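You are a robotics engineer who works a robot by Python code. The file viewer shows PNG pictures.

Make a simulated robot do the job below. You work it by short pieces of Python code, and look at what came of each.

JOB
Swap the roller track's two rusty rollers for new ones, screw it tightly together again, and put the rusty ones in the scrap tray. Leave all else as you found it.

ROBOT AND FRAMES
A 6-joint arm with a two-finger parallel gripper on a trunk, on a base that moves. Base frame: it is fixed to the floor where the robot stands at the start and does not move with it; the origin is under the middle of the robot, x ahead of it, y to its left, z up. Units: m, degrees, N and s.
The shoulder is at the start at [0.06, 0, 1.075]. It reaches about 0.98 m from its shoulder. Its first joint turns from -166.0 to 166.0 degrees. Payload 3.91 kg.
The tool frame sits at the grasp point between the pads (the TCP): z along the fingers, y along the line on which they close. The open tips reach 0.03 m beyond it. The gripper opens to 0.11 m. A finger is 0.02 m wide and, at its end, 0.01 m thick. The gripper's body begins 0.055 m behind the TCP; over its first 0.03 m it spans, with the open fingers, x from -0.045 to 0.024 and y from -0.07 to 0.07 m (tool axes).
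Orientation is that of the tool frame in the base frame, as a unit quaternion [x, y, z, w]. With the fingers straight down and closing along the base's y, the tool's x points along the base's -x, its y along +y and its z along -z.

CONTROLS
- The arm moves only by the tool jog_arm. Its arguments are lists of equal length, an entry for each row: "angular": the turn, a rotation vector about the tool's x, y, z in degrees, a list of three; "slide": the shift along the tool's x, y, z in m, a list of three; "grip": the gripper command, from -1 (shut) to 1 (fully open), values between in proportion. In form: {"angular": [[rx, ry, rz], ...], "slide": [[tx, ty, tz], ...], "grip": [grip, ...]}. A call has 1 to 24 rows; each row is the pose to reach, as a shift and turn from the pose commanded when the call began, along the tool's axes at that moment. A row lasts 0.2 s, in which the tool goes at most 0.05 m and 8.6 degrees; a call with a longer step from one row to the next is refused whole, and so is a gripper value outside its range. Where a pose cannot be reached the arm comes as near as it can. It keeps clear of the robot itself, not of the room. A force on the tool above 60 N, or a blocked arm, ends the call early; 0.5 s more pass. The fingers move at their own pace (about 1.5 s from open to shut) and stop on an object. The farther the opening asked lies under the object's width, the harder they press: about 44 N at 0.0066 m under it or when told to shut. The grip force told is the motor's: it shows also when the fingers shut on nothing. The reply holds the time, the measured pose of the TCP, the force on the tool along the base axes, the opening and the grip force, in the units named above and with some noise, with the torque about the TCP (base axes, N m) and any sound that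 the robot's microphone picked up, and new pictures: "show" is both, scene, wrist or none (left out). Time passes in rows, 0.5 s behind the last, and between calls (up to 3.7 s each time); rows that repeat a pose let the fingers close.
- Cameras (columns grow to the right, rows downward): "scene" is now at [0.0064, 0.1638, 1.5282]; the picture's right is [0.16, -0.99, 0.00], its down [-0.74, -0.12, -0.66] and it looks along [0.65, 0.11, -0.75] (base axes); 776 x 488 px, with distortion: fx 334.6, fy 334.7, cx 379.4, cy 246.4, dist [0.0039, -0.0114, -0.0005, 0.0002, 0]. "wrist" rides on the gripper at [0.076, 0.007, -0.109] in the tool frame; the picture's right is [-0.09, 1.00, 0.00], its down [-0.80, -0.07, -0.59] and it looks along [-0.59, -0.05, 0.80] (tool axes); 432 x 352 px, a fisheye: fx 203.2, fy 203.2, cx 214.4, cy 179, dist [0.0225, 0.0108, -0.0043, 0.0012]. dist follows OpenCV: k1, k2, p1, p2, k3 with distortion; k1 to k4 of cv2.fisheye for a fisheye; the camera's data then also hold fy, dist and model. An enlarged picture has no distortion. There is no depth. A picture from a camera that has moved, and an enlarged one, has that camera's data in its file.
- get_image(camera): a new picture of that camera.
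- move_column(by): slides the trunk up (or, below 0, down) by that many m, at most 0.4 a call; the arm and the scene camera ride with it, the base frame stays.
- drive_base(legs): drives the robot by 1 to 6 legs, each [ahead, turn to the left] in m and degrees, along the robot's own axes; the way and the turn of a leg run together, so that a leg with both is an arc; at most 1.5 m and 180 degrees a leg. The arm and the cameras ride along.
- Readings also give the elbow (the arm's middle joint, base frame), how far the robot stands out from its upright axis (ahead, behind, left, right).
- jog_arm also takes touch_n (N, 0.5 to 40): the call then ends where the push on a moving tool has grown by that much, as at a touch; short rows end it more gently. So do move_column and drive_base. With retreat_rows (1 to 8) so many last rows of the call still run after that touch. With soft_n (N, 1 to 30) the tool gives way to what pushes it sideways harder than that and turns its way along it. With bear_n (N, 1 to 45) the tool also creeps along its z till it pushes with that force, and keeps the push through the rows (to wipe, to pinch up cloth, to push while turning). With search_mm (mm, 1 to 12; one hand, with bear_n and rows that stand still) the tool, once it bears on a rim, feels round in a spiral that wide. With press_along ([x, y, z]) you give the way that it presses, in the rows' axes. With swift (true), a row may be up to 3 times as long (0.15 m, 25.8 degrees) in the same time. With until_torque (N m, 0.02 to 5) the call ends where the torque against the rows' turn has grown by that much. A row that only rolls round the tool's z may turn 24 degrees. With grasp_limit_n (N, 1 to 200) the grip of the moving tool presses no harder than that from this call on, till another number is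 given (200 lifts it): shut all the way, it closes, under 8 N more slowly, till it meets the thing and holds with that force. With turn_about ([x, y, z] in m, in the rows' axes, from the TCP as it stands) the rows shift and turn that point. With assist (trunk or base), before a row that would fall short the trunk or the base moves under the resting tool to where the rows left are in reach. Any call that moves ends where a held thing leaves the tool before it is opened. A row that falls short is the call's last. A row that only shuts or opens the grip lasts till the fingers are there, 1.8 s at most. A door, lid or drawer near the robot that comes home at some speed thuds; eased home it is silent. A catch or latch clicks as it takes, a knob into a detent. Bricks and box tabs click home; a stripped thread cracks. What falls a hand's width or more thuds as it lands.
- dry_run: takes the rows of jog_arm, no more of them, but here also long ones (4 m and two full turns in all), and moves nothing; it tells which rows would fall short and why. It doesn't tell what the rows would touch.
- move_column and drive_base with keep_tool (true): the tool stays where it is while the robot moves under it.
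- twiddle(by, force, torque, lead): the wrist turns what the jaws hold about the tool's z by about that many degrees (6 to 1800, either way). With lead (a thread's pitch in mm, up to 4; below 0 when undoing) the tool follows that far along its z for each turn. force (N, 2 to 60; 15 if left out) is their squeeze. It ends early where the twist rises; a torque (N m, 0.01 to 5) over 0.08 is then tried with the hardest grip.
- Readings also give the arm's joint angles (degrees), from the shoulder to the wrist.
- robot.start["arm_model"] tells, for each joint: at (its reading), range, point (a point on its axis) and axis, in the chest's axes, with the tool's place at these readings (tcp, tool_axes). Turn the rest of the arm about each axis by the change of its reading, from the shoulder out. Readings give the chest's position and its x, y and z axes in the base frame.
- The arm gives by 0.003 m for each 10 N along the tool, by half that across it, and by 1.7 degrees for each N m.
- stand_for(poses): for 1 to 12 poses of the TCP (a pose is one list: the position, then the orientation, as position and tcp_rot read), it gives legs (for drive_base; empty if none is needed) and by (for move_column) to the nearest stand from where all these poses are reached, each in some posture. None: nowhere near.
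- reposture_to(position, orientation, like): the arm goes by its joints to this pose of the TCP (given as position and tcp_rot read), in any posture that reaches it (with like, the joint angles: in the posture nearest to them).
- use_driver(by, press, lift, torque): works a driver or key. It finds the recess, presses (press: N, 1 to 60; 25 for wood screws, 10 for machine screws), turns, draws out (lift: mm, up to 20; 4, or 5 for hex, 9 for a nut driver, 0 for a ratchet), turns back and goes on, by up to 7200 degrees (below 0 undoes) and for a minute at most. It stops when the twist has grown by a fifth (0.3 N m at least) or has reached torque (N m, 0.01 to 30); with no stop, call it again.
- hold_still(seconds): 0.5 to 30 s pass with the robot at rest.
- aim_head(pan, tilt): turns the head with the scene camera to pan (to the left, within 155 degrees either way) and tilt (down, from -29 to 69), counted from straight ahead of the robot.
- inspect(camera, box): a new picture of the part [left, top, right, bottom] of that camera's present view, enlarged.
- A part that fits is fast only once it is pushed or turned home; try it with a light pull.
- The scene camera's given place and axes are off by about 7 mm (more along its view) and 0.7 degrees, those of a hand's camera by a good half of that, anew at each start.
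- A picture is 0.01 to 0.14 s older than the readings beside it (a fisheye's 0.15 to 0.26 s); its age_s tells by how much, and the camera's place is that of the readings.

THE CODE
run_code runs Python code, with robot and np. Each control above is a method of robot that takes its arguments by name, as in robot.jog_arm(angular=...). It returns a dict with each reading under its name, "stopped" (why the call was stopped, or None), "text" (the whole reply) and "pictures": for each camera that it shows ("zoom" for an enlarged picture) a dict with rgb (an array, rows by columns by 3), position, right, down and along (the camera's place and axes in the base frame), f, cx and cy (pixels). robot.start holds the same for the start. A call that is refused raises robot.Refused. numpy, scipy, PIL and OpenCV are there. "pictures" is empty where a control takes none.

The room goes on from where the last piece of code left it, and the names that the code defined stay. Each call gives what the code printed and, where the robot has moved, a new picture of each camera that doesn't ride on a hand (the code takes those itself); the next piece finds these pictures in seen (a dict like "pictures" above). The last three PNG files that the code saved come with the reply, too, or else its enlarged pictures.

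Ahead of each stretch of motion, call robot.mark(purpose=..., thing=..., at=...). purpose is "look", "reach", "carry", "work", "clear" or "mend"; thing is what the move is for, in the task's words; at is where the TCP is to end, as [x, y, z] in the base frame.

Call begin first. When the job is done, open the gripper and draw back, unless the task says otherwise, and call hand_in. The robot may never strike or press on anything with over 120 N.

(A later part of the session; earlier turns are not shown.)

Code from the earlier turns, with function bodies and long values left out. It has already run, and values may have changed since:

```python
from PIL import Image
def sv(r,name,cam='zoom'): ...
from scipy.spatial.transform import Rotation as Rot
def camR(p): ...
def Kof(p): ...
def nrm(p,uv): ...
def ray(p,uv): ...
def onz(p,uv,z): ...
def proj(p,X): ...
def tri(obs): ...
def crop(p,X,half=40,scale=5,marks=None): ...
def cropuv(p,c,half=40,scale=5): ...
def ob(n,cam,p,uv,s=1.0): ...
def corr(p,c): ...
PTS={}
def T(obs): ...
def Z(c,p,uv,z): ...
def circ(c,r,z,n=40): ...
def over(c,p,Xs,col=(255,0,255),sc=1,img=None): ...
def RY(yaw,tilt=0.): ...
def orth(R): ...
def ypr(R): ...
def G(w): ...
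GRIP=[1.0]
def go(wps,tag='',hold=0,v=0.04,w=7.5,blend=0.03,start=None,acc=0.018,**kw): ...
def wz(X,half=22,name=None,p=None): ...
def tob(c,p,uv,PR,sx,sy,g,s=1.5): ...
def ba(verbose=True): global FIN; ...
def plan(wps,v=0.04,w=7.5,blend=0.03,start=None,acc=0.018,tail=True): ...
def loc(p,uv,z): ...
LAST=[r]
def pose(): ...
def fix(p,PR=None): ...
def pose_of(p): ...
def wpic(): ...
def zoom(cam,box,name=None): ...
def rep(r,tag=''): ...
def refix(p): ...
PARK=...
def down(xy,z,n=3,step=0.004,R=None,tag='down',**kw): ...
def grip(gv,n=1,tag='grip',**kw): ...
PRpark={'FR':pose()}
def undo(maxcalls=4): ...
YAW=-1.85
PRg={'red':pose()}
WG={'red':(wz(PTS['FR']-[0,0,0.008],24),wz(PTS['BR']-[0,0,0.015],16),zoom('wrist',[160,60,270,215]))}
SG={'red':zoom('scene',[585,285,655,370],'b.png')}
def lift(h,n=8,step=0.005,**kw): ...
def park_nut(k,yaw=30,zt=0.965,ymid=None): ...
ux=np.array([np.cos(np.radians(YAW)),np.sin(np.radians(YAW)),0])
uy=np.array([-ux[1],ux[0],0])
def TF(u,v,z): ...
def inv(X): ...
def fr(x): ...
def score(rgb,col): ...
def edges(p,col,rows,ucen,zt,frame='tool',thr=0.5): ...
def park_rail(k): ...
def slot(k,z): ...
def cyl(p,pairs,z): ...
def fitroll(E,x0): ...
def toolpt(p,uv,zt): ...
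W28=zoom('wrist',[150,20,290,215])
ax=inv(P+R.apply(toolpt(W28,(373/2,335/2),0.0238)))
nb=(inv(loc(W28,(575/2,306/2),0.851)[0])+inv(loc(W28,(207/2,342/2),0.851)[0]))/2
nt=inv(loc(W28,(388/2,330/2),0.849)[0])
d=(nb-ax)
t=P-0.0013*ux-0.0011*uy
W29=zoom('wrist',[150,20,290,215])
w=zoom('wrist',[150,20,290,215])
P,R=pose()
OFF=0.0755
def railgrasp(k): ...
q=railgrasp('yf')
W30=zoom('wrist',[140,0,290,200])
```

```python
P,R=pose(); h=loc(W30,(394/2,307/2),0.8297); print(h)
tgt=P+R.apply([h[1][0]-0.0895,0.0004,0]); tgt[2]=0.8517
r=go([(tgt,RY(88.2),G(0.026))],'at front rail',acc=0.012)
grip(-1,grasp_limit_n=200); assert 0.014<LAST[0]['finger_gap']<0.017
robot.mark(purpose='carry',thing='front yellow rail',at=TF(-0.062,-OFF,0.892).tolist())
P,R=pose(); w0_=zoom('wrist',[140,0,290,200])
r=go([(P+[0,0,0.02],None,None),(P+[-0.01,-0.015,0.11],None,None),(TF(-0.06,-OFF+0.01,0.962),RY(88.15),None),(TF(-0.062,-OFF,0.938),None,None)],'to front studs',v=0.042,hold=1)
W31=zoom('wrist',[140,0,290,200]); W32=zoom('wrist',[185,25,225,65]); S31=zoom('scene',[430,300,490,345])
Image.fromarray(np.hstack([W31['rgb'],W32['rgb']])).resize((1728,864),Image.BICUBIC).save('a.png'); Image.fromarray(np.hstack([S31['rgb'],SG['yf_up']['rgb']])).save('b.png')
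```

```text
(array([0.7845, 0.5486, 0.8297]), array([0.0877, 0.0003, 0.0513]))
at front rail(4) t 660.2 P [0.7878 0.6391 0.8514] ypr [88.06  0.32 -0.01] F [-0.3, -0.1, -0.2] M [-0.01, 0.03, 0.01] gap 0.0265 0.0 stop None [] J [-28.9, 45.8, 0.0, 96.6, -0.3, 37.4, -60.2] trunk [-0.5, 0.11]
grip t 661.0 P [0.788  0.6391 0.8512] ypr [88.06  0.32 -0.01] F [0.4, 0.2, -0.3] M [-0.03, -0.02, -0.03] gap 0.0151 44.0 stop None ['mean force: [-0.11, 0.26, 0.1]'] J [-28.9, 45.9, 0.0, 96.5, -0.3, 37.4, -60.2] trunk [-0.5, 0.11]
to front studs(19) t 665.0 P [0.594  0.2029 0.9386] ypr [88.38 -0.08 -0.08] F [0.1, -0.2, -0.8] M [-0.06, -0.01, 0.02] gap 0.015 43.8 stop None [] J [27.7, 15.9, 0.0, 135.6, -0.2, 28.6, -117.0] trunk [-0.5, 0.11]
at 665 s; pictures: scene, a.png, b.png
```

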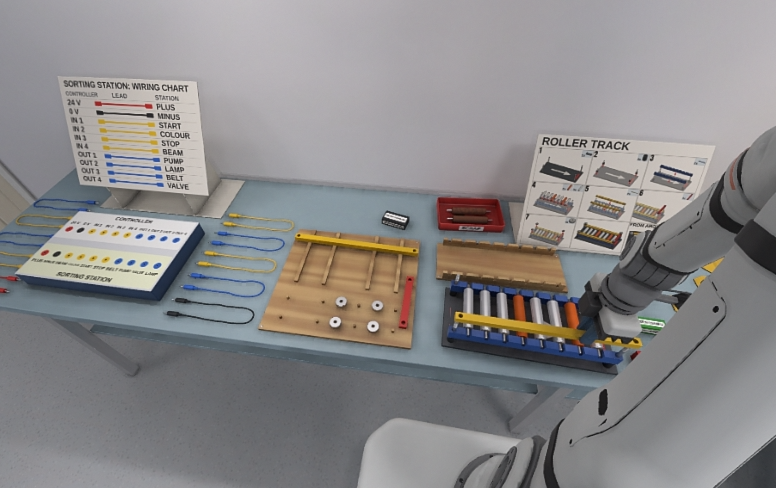

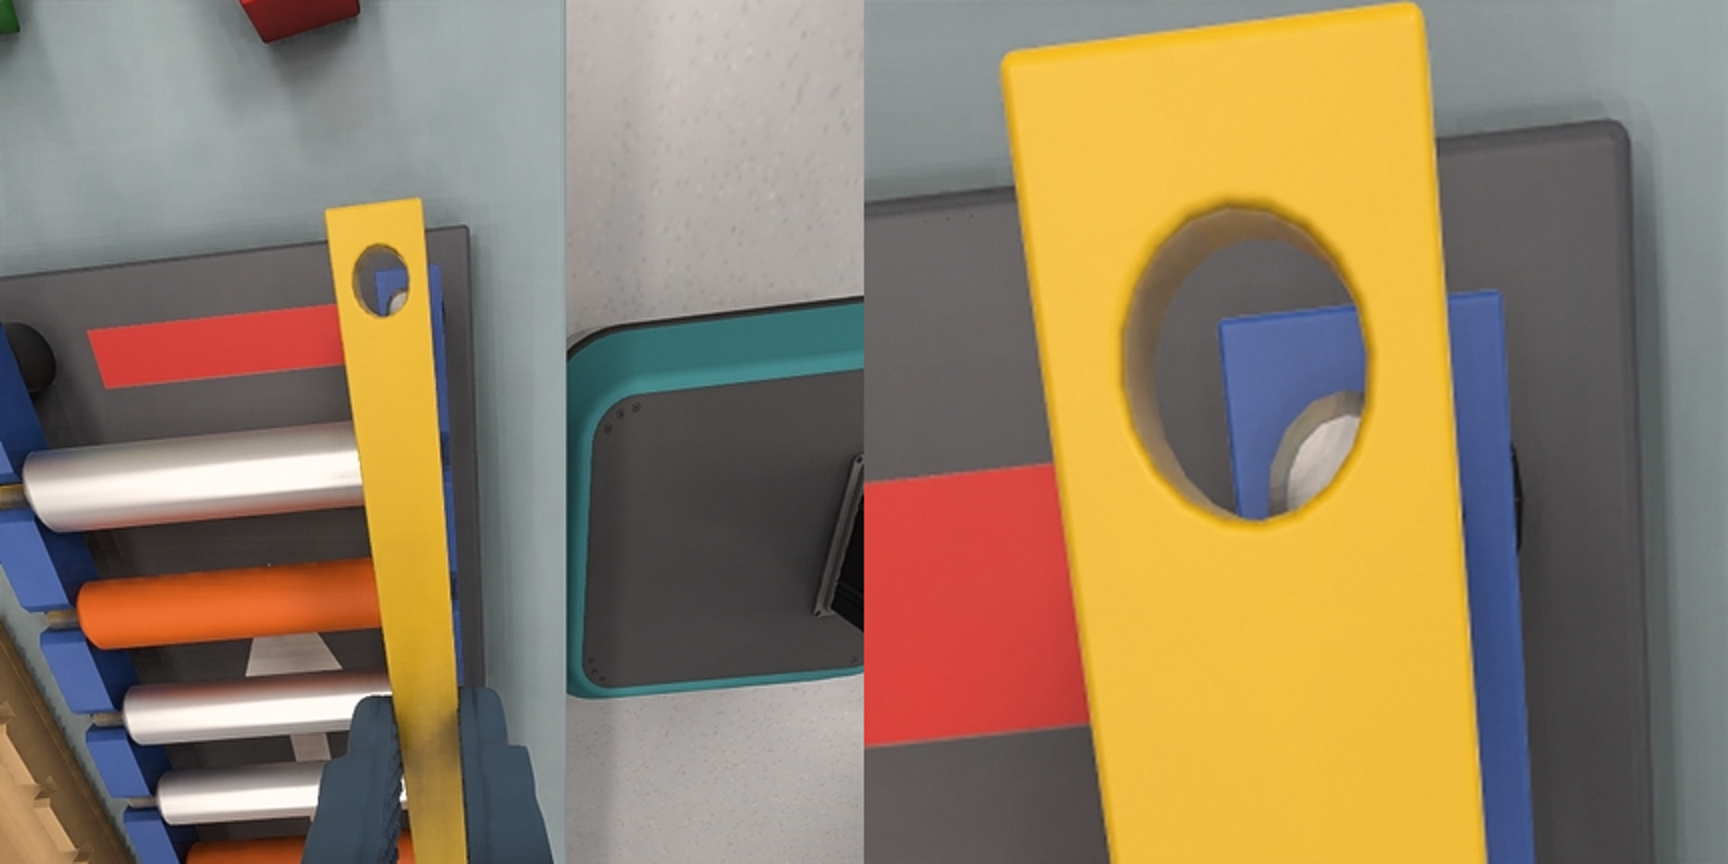

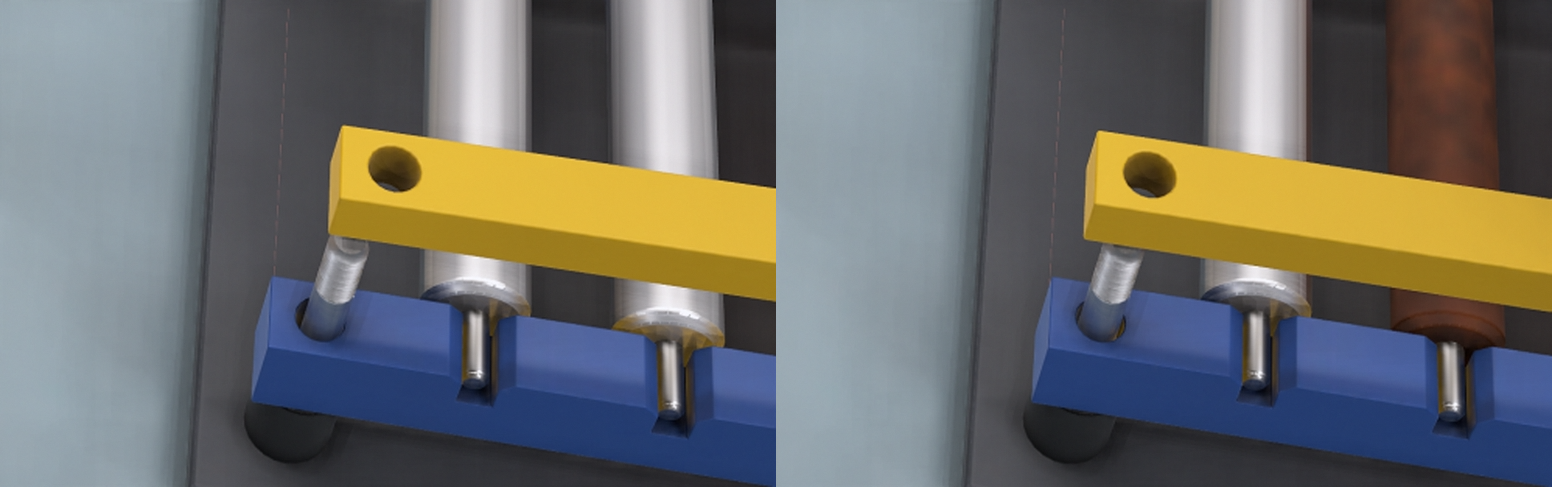

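```python
P,R=pose()
hR=P+R.apply(toolpt(W32,(383/2,363/2),0.0215)); sR=loc(W32,(493/2,504/2),0.8965)[0]
bl=(loc(W32,(356/2,319/2),0.858)[0]+loc(W32,(638/2,290/2),0.858)[0])/2
print('hole tool',toolpt(W32,(383/2,363/2),0.0215),'hole',inv(hR),'stud',inv(sR),'blue end',inv(bl),'plate',inv(loc(W32,(762/2,123/2),0.8083)[0]),inv(PTS['pFR']))
zt=P[2]-0.0215
hL=Z('s',S31,(394.5,168.5),zt); sL=Z('s',SG['yf'],(349.5,240),0.8882); print('left hole',inv(hL),'stud',inv(sL),'ref up',inv(Z('s',SG['yf_up'],(1150-776,174),0.9154)),'ref down',inv(Z('s',SG['yf'],(336,293),0.870)))
print(S31['position'],SG['yf']['position'],S31['right'],SG['yf']['right'],S31['cx'],SG['yf']['cx'])
edges(W31,'y',list(range(170,330,4)),lambda v:181+v*0.092,zt)
```

```text
hole tool [ 0.091  -0.0003  0.0215] hole [-0.0594 -0.1683  0.9172] stud [-0.0627 -0.1637  0.8965] blue end [-0.0627 -0.1726  0.858 ] plate [-0.0801 -0.1829  0.8083] [-0.079  -0.1842  0.8082]
left hole [-0.0623  0.1613  0.9171] stud [-0.0618  0.165   0.8882] ref up [-0.0631  0.1647  0.9154] ref down [-0.0634  0.1647  0.87  ]
[0.2325 0.5394 1.5282] [0.2326 0.5393 1.5282] [ 0.1447 -0.9895  0.0001] [ 0.1447 -0.9895  0.    ] -486.1 -486.1
edges ang [-0.23 -0.26] y0 mm [-7.93  7.61] -> ang -0.25 mid -0.16 w 15.54 x range 0.025 0.084
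at 665 s; pictures: none, as the robot has not moved
```

```python
def nudge(du=0,dv=0,dz=0,dyaw=0,n=3,hold=1,about=None,tag='nudge',**kw):
    P,R=pose(); d=du*ux+dv*uy+np.array([0,0,dz]); sl=[];an=[]
    for i in range(n):
        f=(i+1)/n; fl=min(1,(i+1)/max(1,min(n-1,2)))
        Q=Rot.from_euler('z',dyaw*fl,degrees=True); dd=np.r_[d[:2]*fl,d[2]*f]
        if about is not None: dd=dd+Q.apply(P-about)-(P-about)
        sl.append(R.inv().apply(dd).tolist()); an.append(np.degrees((R.inv()*Q*R).as_rotvec()).tolist())
    sl+=[sl[-1]]*hold; an+=[an[-1]]*hold
    r=robot.jog_arm(slide=sl,angular=an,grip=[GRIP[0]]*len(sl),**kw); rep(r,tag); return r
def look_rail(box):
    global Wa,Sa
    Wa=zoom('wrist',[185,25,225,65]); Sa=zoom('scene',box)
    im=np.zeros((864,864+776,3),np.uint8); im[:,:864]=np.array(Image.fromarray(Wa['rgb']).resize((864,864),Image.BICUBIC)); im[:487,864:]=Sa['rgb']
    Image.fromarray(im).save('a.png')
r=nudge(-0.0021,0.0039,-0.004,-0.6)
look_rail([430,300,490,345])
```

```text
nudge t 666.0 P [0.5924 0.2065 0.9334] ypr [87.89 -0.16  0.  ] F [-0.3, 0.8, -0.4] M [-0.06, -0.01, -0.02] gap 0.015 43.8 stop None [] J [27.4, 16.1, 0.0, 136.2, 0.0, 28.0, -116.5] trunk [-0.5, 0.11]
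at 666 s; pictures: scene, a.png
```

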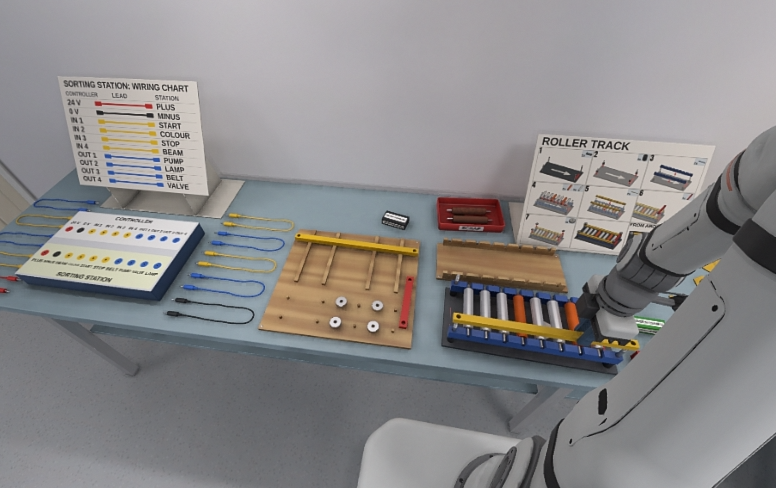

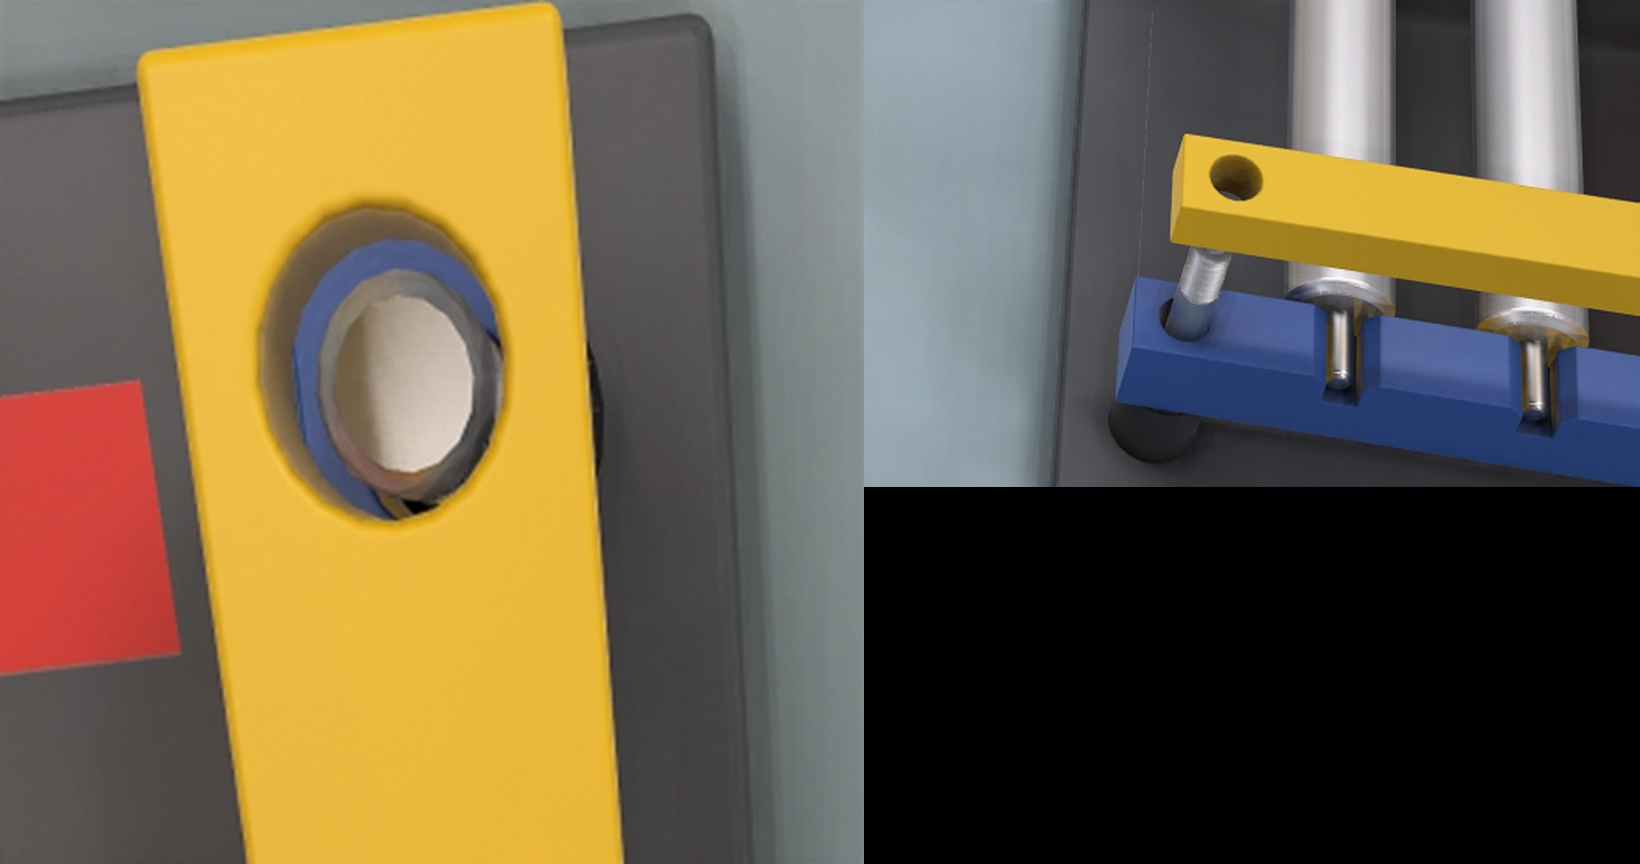

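```python
def rail_off(hw,sw,hs,sL,zs=0.898):
    P,R=pose(); hR=P+R.apply(toolpt(Wa,(hw[0]/2,hw[1]/2),0.0215)); sR=loc(Wa,(sw[0]/2,sw[1]/2),zs)[0]
    hL=Z('s',Sa,(hs[0]-864,hs[1]),P[2]-0.0215)
    dR=(inv(sR)-inv(hR))[:2]*1e3; dL=(inv(sL)-inv(hL))[:2]*1e3; print('right d(u,v) mm',dR,'left',dL); return dR,dL,sR
dR,dL,sR=rail_off((383,363),(403,384),(1236,177),sL)
```

```text
right d(u,v) mm [-0.023   0.2258] left [-0.1128  0.3043]
at 666 s; pictures: none, as the robot has not moved
```

```python
r=nudge(0,0.0002,-0.018,0,n=6,hold=0,touch_n=4)
look_rail([430,300,490,345])
```

```text
nudge t 667.7 P [0.5913 0.2062 0.9171] ypr [87.89  0.    0.  ] F [0.8, 0.2, -1.4] M [-0.04, 0.0, -0.01] gap 0.015 44.2 stop None [] J [27.4, 18.7, 0.0, 136.7, 0.0, 24.8, -116.5] trunk [-0.5, 0.11]
at 668 s; pictures: scene, a.png
```

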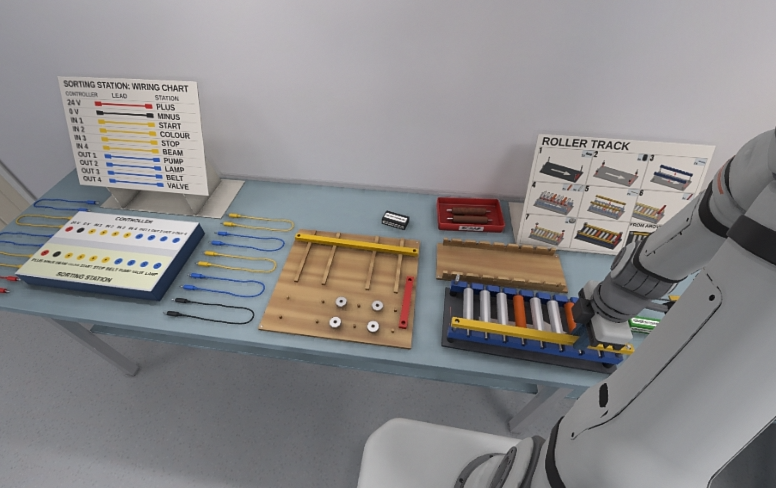

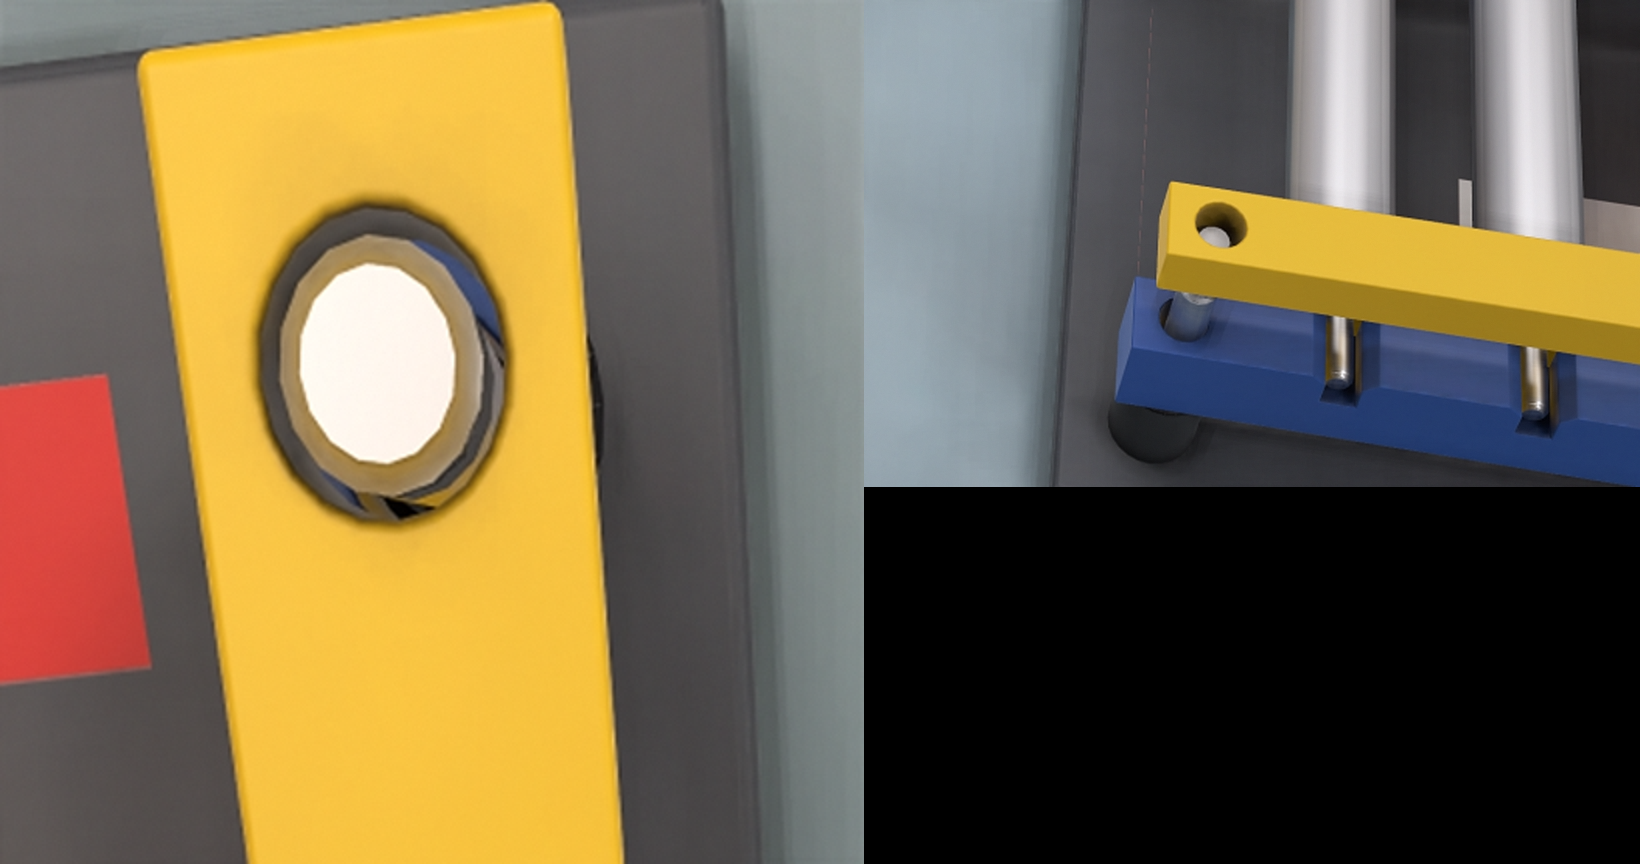

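```python
r=nudge(0,0,-0.031,0,n=8,hold=0,touch_n=5)
look_rail([430,300,490,345])
```

```text
nudge t 669.8 P [0.593  0.2066 0.8915] ypr [87.73 -0.16  0.  ] F [-0.1, -0.7, 1.7] M [-0.05, 0.02, -0.02] gap 0.015 44.0 stop stopped in row 8: the force on the tool changed by as much as was asked; the commanded pose now lies on the row's line, as far along as the tool got ["stopped in row 8: the force on the tool changed by as much as was asked; the commanded pose now lies on the row's line, as far along as the tool got"] J [27.4, 22.5, 0.0, 137.1, 0.0, 20.6, -116.4] trunk [-0.5, 0.11]
at 670 s; pictures: scene, a.png
```

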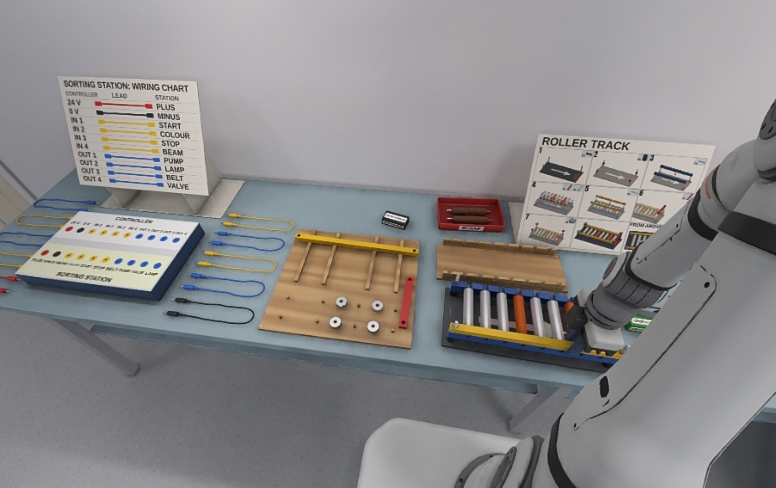

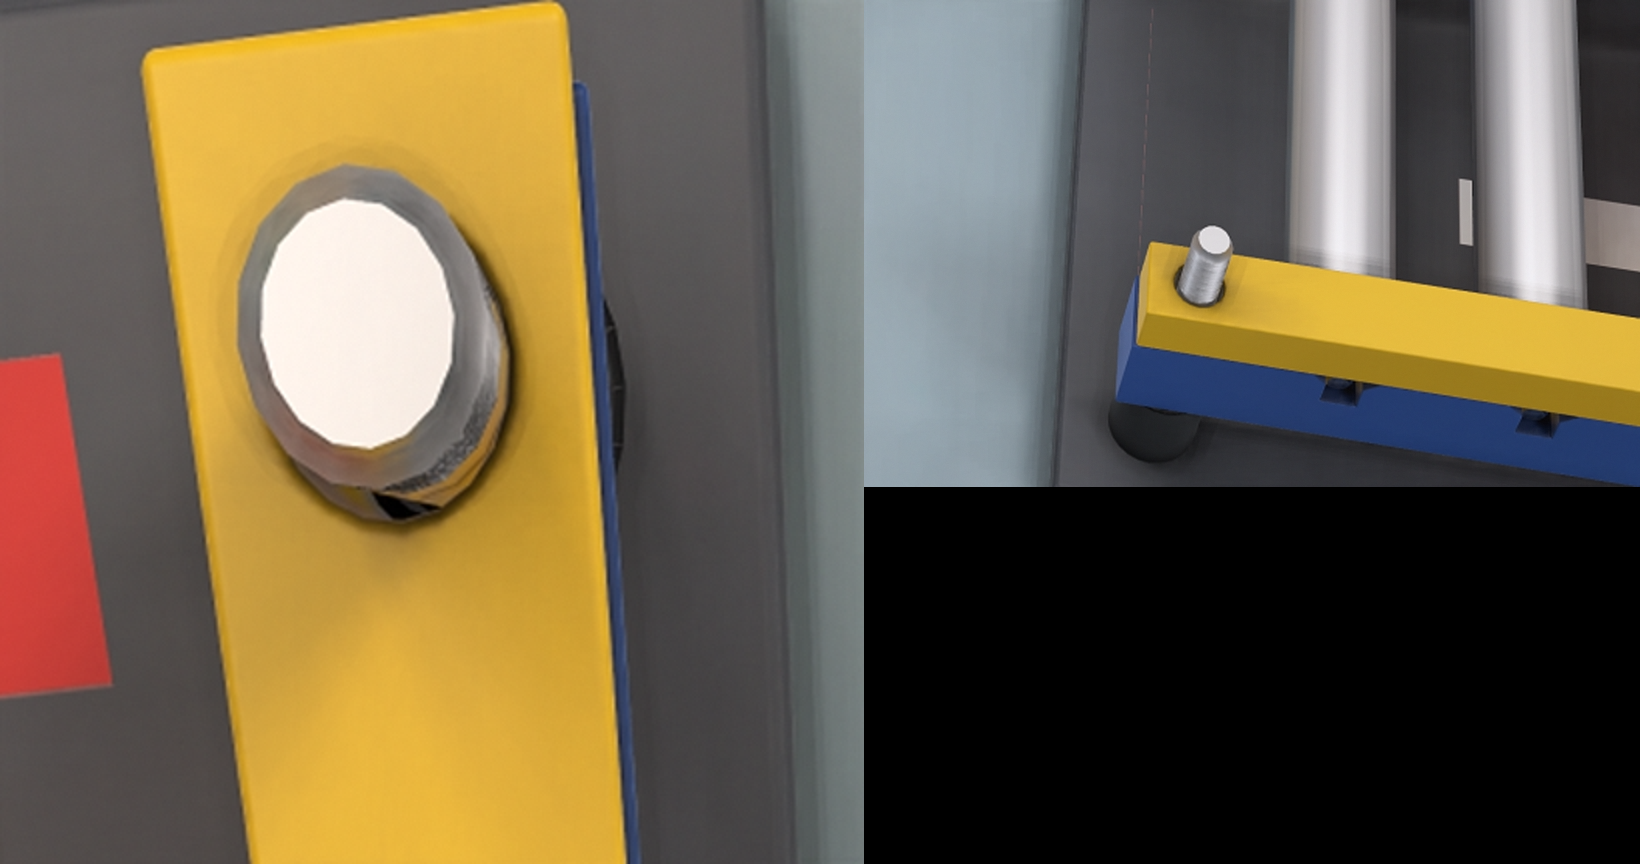

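```python
PRg['yf_in']=pose()
robot.mark(purpose='clear',thing='front yellow rail',at=TF(-0.062,-OFF,0.93).tolist())
grip(G(0.028)); P,R=pose()
hb=loc(W30,(160/2,350/2),0.8297)[0]; q=hb+0.0895*uy; print(hb,q)
robot.mark(purpose='reach',thing='back yellow rail',at=[q[0],q[1],0.851])
r=go([(P+[0,0,0.02],None,None),(P+[0.002,0.003,0.06],None,None),([q[0]-0.02,q[1]-0.04,0.95],RY(88.2),None),([q[0],q[1],0.91],None,None),([q[0],q[1],0.876],None,None)],'to back rail',v=0.045,w=8,hold=1)
W33=zoom('wrist',[140,0,290,200])
k=edges(W33,'y',list(range(180,400,4)),lambda v:181+v*0.092,0.830)
Image.fromarray(W33['rgb']).resize((864,864),Image.BICUBIC).save('a.png')
```

```text
grip t 670.6 P [0.5931 0.2067 0.8913] ypr [87.73 -0.16  0.  ] F [-0.4, 1.1, 0.7] M [0.01, -0.03, -0.01] gap 0.0275 0.1 stop None ['mean force: [-0.08, 0.06, 0.02]'] J [27.4, 22.5, 0.0, 137.1, 0.0, 20.6, -116.5] trunk [-0.5, 0.11]
[0.8355 0.5497 0.8297] [0.8384 0.6392 0.8297]
to back rail(18) t 674.3 P [0.8357 0.6401 0.8777] ypr [88.38  0.17  0.32] F [0.4, 0.4, -0.4] M [0.0, -0.02, -0.02] gap 0.0275 0.0 stop None [] J [-26.6, 47.9, 0.0, 86.7, 0.4, 45.2, -63.2] trunk [-0.5, 0.11]
edges ang [0.26 0.32] y0 mm [-10.97   5.76] -> ang 0.29 mid -2.6 w 16.73 x range -0.035 0.08
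at 674 s; pictures: scene, a.png
```

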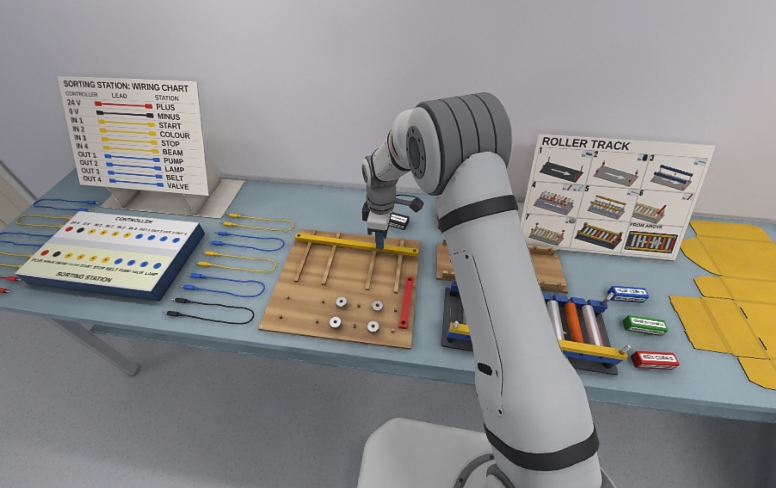

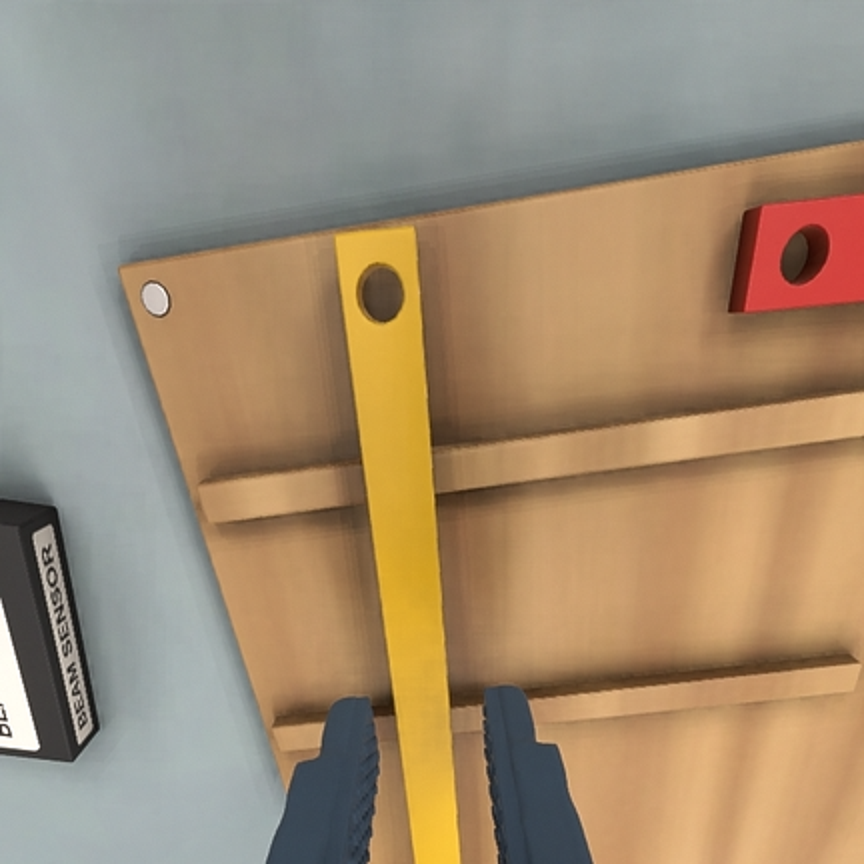

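```python
P,R=pose(); h=loc(W33,(380/2,293/2),0.8297); print(h)
tgt=P+R.apply([h[1][0]-0.0895,-0.0025,0]); tgt[2]=0.8517
r=go([(tgt,RY(88.15),G(0.026))],'at back rail',acc=0.012)
grip(-1,grasp_limit_n=200); assert 0.014<LAST[0]['finger_gap']<0.017
P,R=pose(); w0_=zoom('wrist',[140,0,290,200]); k=edges(w0_,'y',list(range(180,330,3)),lambda v:181+v*0.092,0.830)
robot.mark(purpose='carry',thing='back yellow rail',at=TF(0.062,-OFF,0.892).tolist())
yw=88.15+np.degrees(k[0])
r=go([(P+[0,0,0.02],None,None),(P+[-0.008,-0.015,0.11],None,None),(TF(0.063,-OFF+0.012,0.962),RY(yw),None),(TF(0.062,-OFF+0.001,0.937),None,None)],'to back studs',v=0.042,hold=1)
look_rail([440,255,500,300])
```

```text
(array([0.8354, 0.5502, 0.8297]), array([ 0.0901, -0.0021,  0.0475]))
at back rail(4) t 675.5 P [0.839  0.6396 0.8514] ypr [88.38 -0.49  0.01] F [-0.2, 0.7, 0.0] M [-0.02, 0.01, 0.01] gap 0.0264 0.1 stop None [] J [-26.5, 50.8, 0.0, 85.5, 0.2, 44.1, -63.2] trunk [-0.5, 0.11]
grip t 676.2 P [0.839  0.6381 0.8525] ypr [87.89 -0.41 -0.07] F [0.1, -0.1, 0.1] M [-0.12, 0.03, -0.02] gap 0.0148 44.2 stop None ['mean force: [-0.09, 0.26, 0.7]'] J [-26.5, 50.7, 0.0, 85.6, 0.2, 44.1, -62.7] trunk [-0.5, 0.11]
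edges ang [ 0.34 -0.21] y0 mm [-8.53  8.63] -> ang 0.06 mid 0.05 w 17.16 x range 0.024 0.081
to back studs(18) t 679.9 P [0.7174 0.2017 0.9358] ypr [88.54 -0.   -0.16] F [0.3, -0.4, -0.7] M [-0.06, 0.02, -0.01] gap 0.0148 44.3 stop None [] J [20.4, 26.9, 0.0, 116.2, -0.4, 36.8, -109.8] trunk [-0.5, 0.11]
at 680 s; pictures: scene, a.png
```

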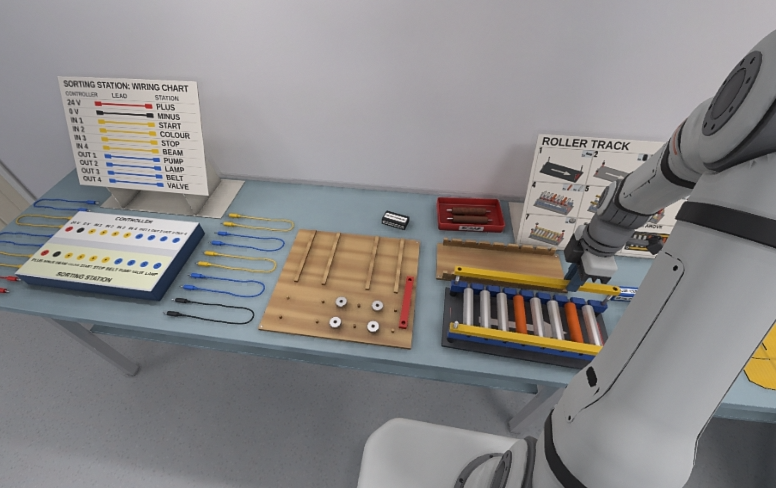

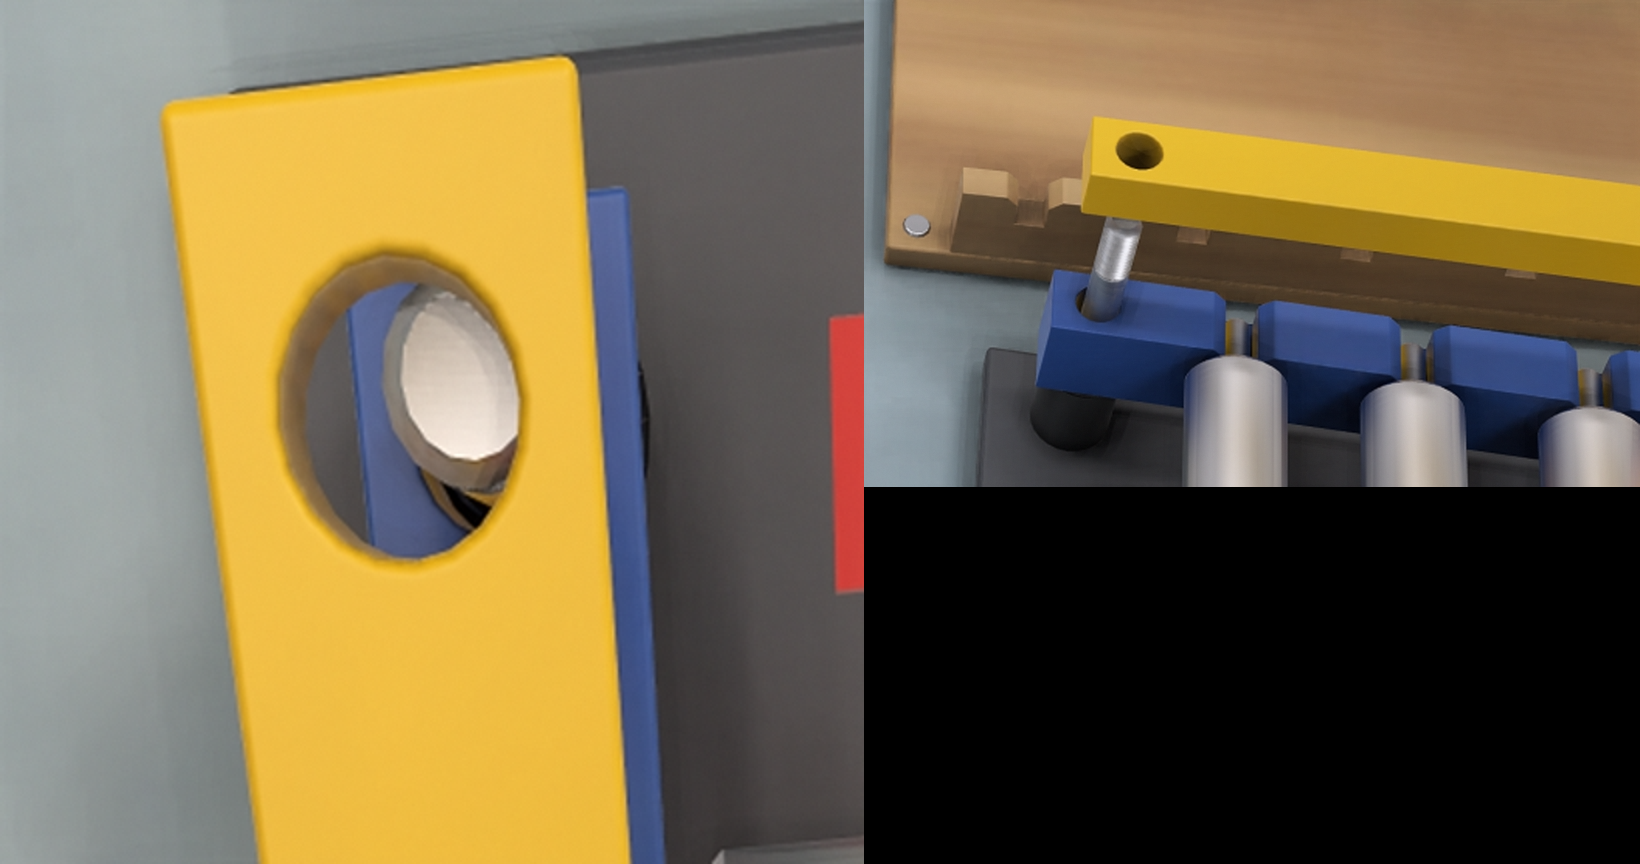

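```python
def rail_off(hw,sw,hs,sL,zt=0.0222,zs=0.898):
    P,R=pose(); hR=P+R.apply(toolpt(Wa,(hw[0]/2,hw[1]/2),zt)); sR=loc(Wa,(sw[0]/2,sw[1]/2),zs)[0]
    hL=Z('s',Sa,(hs[0]-864,hs[1]),P[2]-zt)
    dR=(inv(sR)-inv(hR))[:2]*1e3; dL=(inv(sL)-inv(hL))[:2]*1e3; print('right d(u,v) mm',dR,'left',dL); return dR,dL,sR
sLb=Z('s',SG['yb'],(260,219),0.8882); print(inv(sLb))
dR,dL,sR=rail_off((402,407),(463,374),(1139.5,151),sLb)
dyaw=-np.degrees((dL[0]-dR[0])/330); du=dR[0]+(dL[0]-dR[0])*0.27; dv=(dR[1]*2+dL[1])/3; print(du,dv,dyaw)
r=nudge(du*1e-3,dv*1e-3,-0.002,dyaw)
look_rail([440,255,500,300])
```

```text
[0.0618 0.1651 0.8882]
right d(u,v) mm [-1.9367 -1.3969] left [ 1.3243 -0.8397]
-1.0562016479112146 -1.2111692324013787 -0.5661768500923701
nudge t 680.8 P [0.7157 0.202  0.933 ] ypr [87.89  0.48 -0.33] F [0.6, 0.4, -0.6] M [-0.06, 0.0, -0.01] gap 0.0148 43.7 stop None [] J [20.6, 26.9, 0.0, 116.7, -0.1, 35.9, -109.6] trunk [-0.5, 0.11]
at 681 s; pictures: scene, a.png
```

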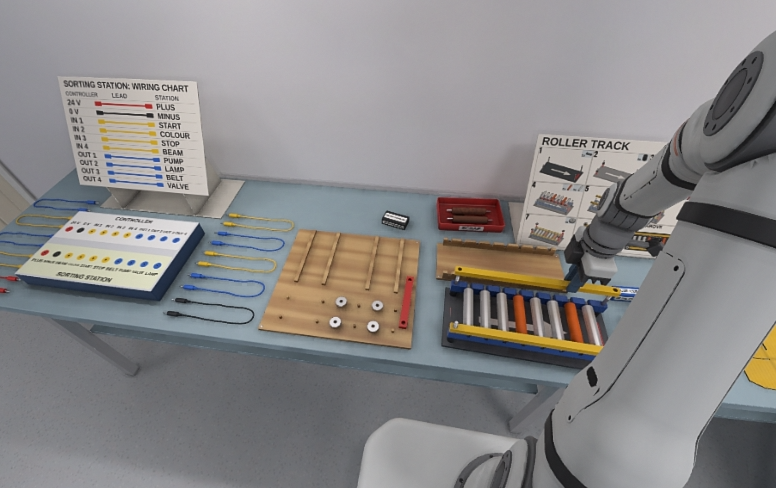

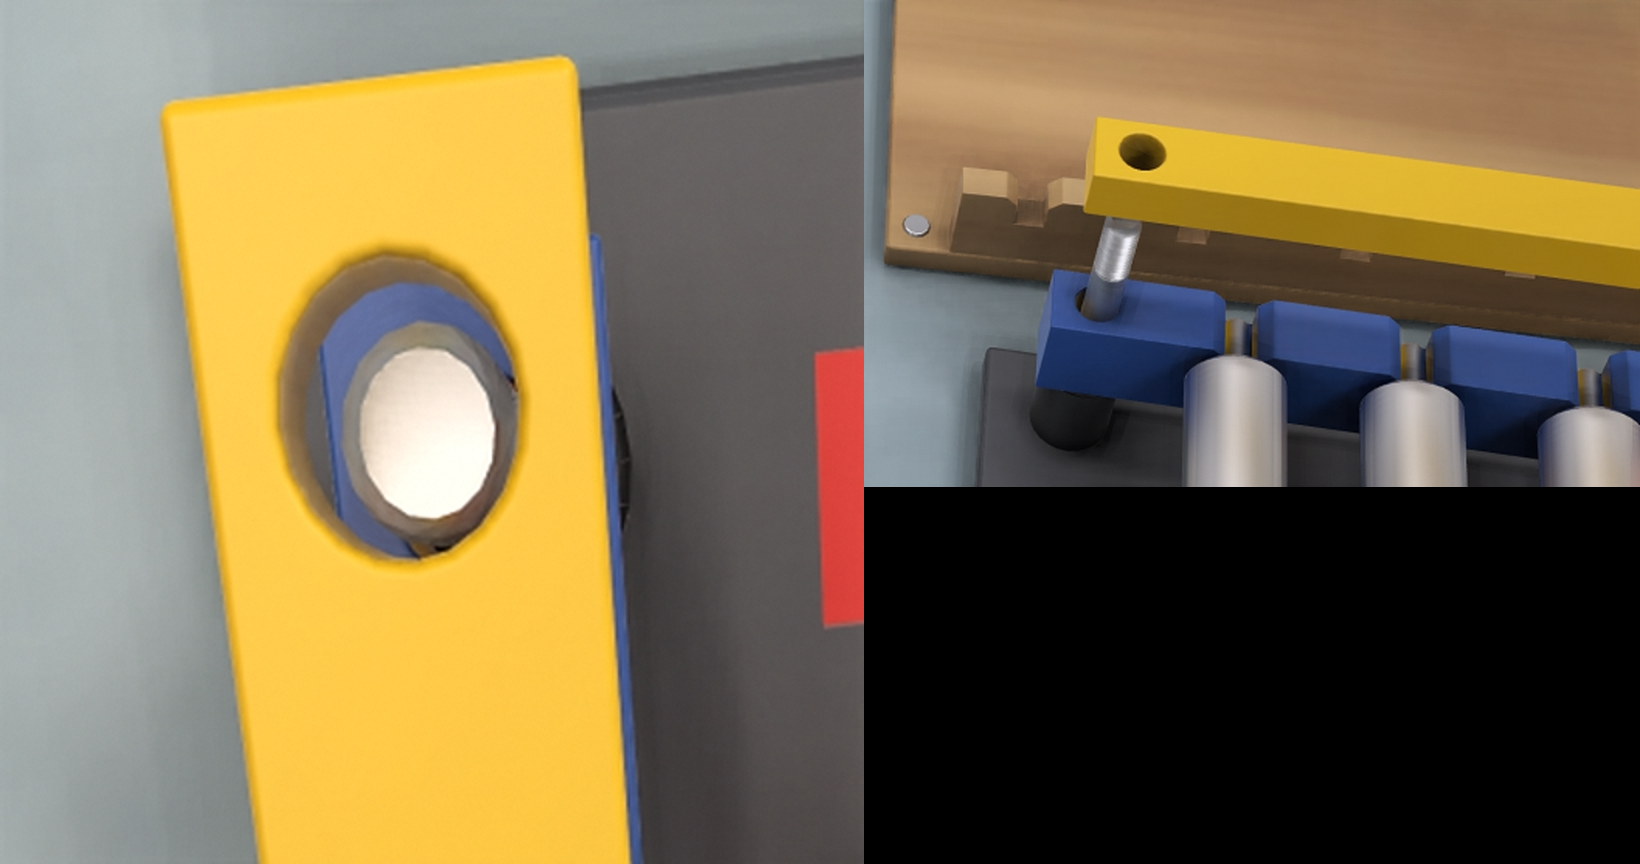

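```python
dR,dL,sR=rail_off((402,407),(428,433),(1142.5,152),sLb)
assert np.abs(dR).max()<1.2 and np.abs(dL).max()<1.3
r=nudge(dR[0]*0.5e-3,(dR[1]+dL[1])*0.5e-3,-0.017,0,n=6,hold=0,touch_n=4)
look_rail([440,255,500,300])
```

```text
right d(u,v) mm [-0.2005  0.513 ] left [-0.7076  0.2241]
nudge t 682.4 P [0.7163 0.2005 0.9179] ypr [87.89  0.32 -0.17] F [0.5, 0.1, -0.4] M [-0.05, -0.02, 0.01] gap 0.0148 44.2 stop None [] J [20.6, 28.8, 0.0, 117.1, -0.1, 33.6, -109.6] trunk [-0.5, 0.11]
at 682 s; pictures: scene, a.png
```

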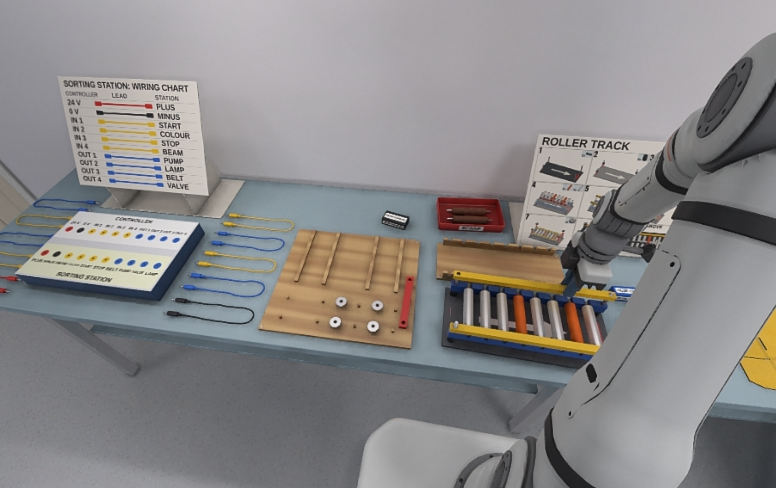

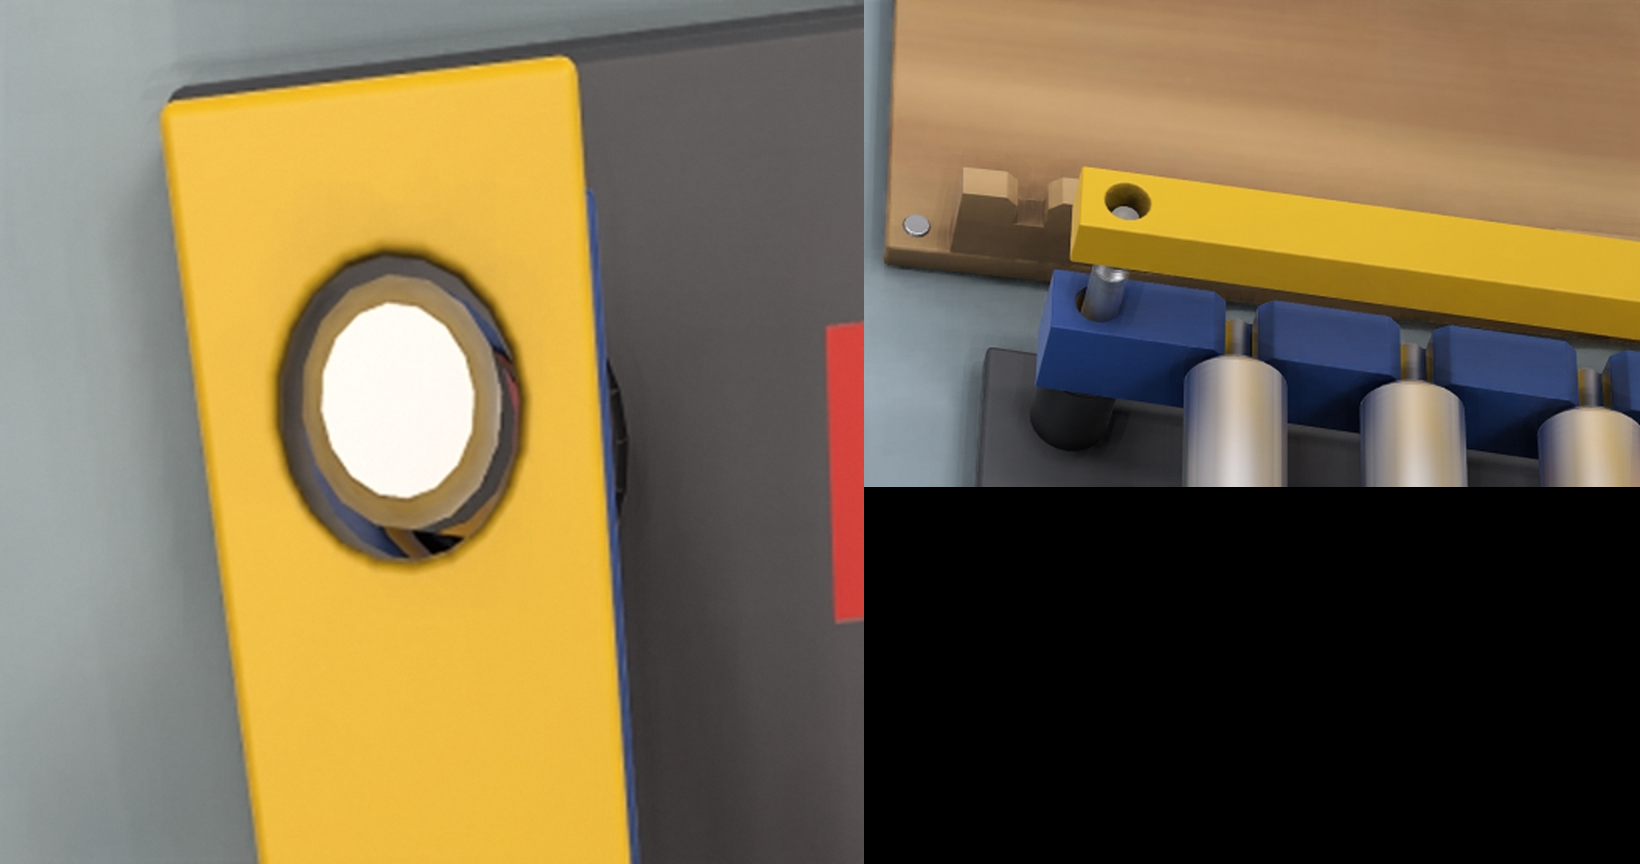

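```python
r=nudge(0,0,-0.032,0,n=8,hold=0,touch_n=5); P,R=pose(); assert r['stopped'] and P[2]<0.8945
robot.mark(purpose='clear',thing='back yellow rail',at=TF(0.062,-OFF,0.93).tolist())
grip(G(0.028)); P,R=pose(); look_rail([440,255,500,300])
q=PRpark['red'][0]
robot.mark(purpose='reach',thing='red end bar',at=q.tolist())
r=go([(P+[0,0,0.02],None,None),(P+[0,0.003,0.06],None,None),([0.69,0.50,0.955],RY(5),None),([q[0],q[1],0.915],RY(YAW),None),([q[0],q[1],0.865],None,None)],'to red',v=0.045,w=8,hold=1)
W34=zoom('wrist',[160,60,270,215])
k=edges(W34,'r',range(150,260,3),lambda v:190+(v-40)*0.09,0.818)
Image.fromarray(W34['rgb']).resize((864,864),Image.BICUBIC).save('b.png')
```

```text
nudge t 684.5 P [0.7161 0.2023 0.893 ] ypr [88.06  0.4  -0.09] F [-0.7, -0.1, 1.2] M [0.03, 0.04, 0.07] gap 0.0148 44.1 stop stopped in row 8: the force on the tool changed by as much as was asked; the commanded pose now lies on the row's line, as far along as the tool got ["stopped in row 8: the force on the tool changed by as much as was asked; the commanded pose now lies on the row's line, as far along as the tool got"] J [20.6, 31.7, 0.0, 117.4, 0.2, 30.6, -110.0] trunk [-0.5, 0.11]
grip t 685.4 P [0.7151 0.2018 0.8924] ypr [88.06  0.4  -0.09] F [0.6, 0.5, -0.5] M [-0.03, 0.03, 0.01] gap 0.028 0.0 stop None ['mean force: [-0.05, -0.51, 0.27]'] J [20.7, 31.6, 0.0, 117.5, 0.2, 30.5, -110.0] trunk [-0.5, 0.11]
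to red(19) t 689.2 P [0.6888 0.5526 0.8645] ypr [-2.06 -0.35 -0.22] F [0.0, -0.1, 1.0] M [0.0, -0.02, -0.03] gap 0.028 0.0 stop None [] J [-24.9, 33.3, 0.0, 121.3, 0.0, 25.7, 25.8] trunk [-0.5, 0.11]
edges ang [-0.06 -0.29] y0 mm [-8.09 10.05] -> ang -0.18 mid 0.98 w 18.14 x range 0.002 0.04
at 689 s; pictures: scene, a.png, b.png
```

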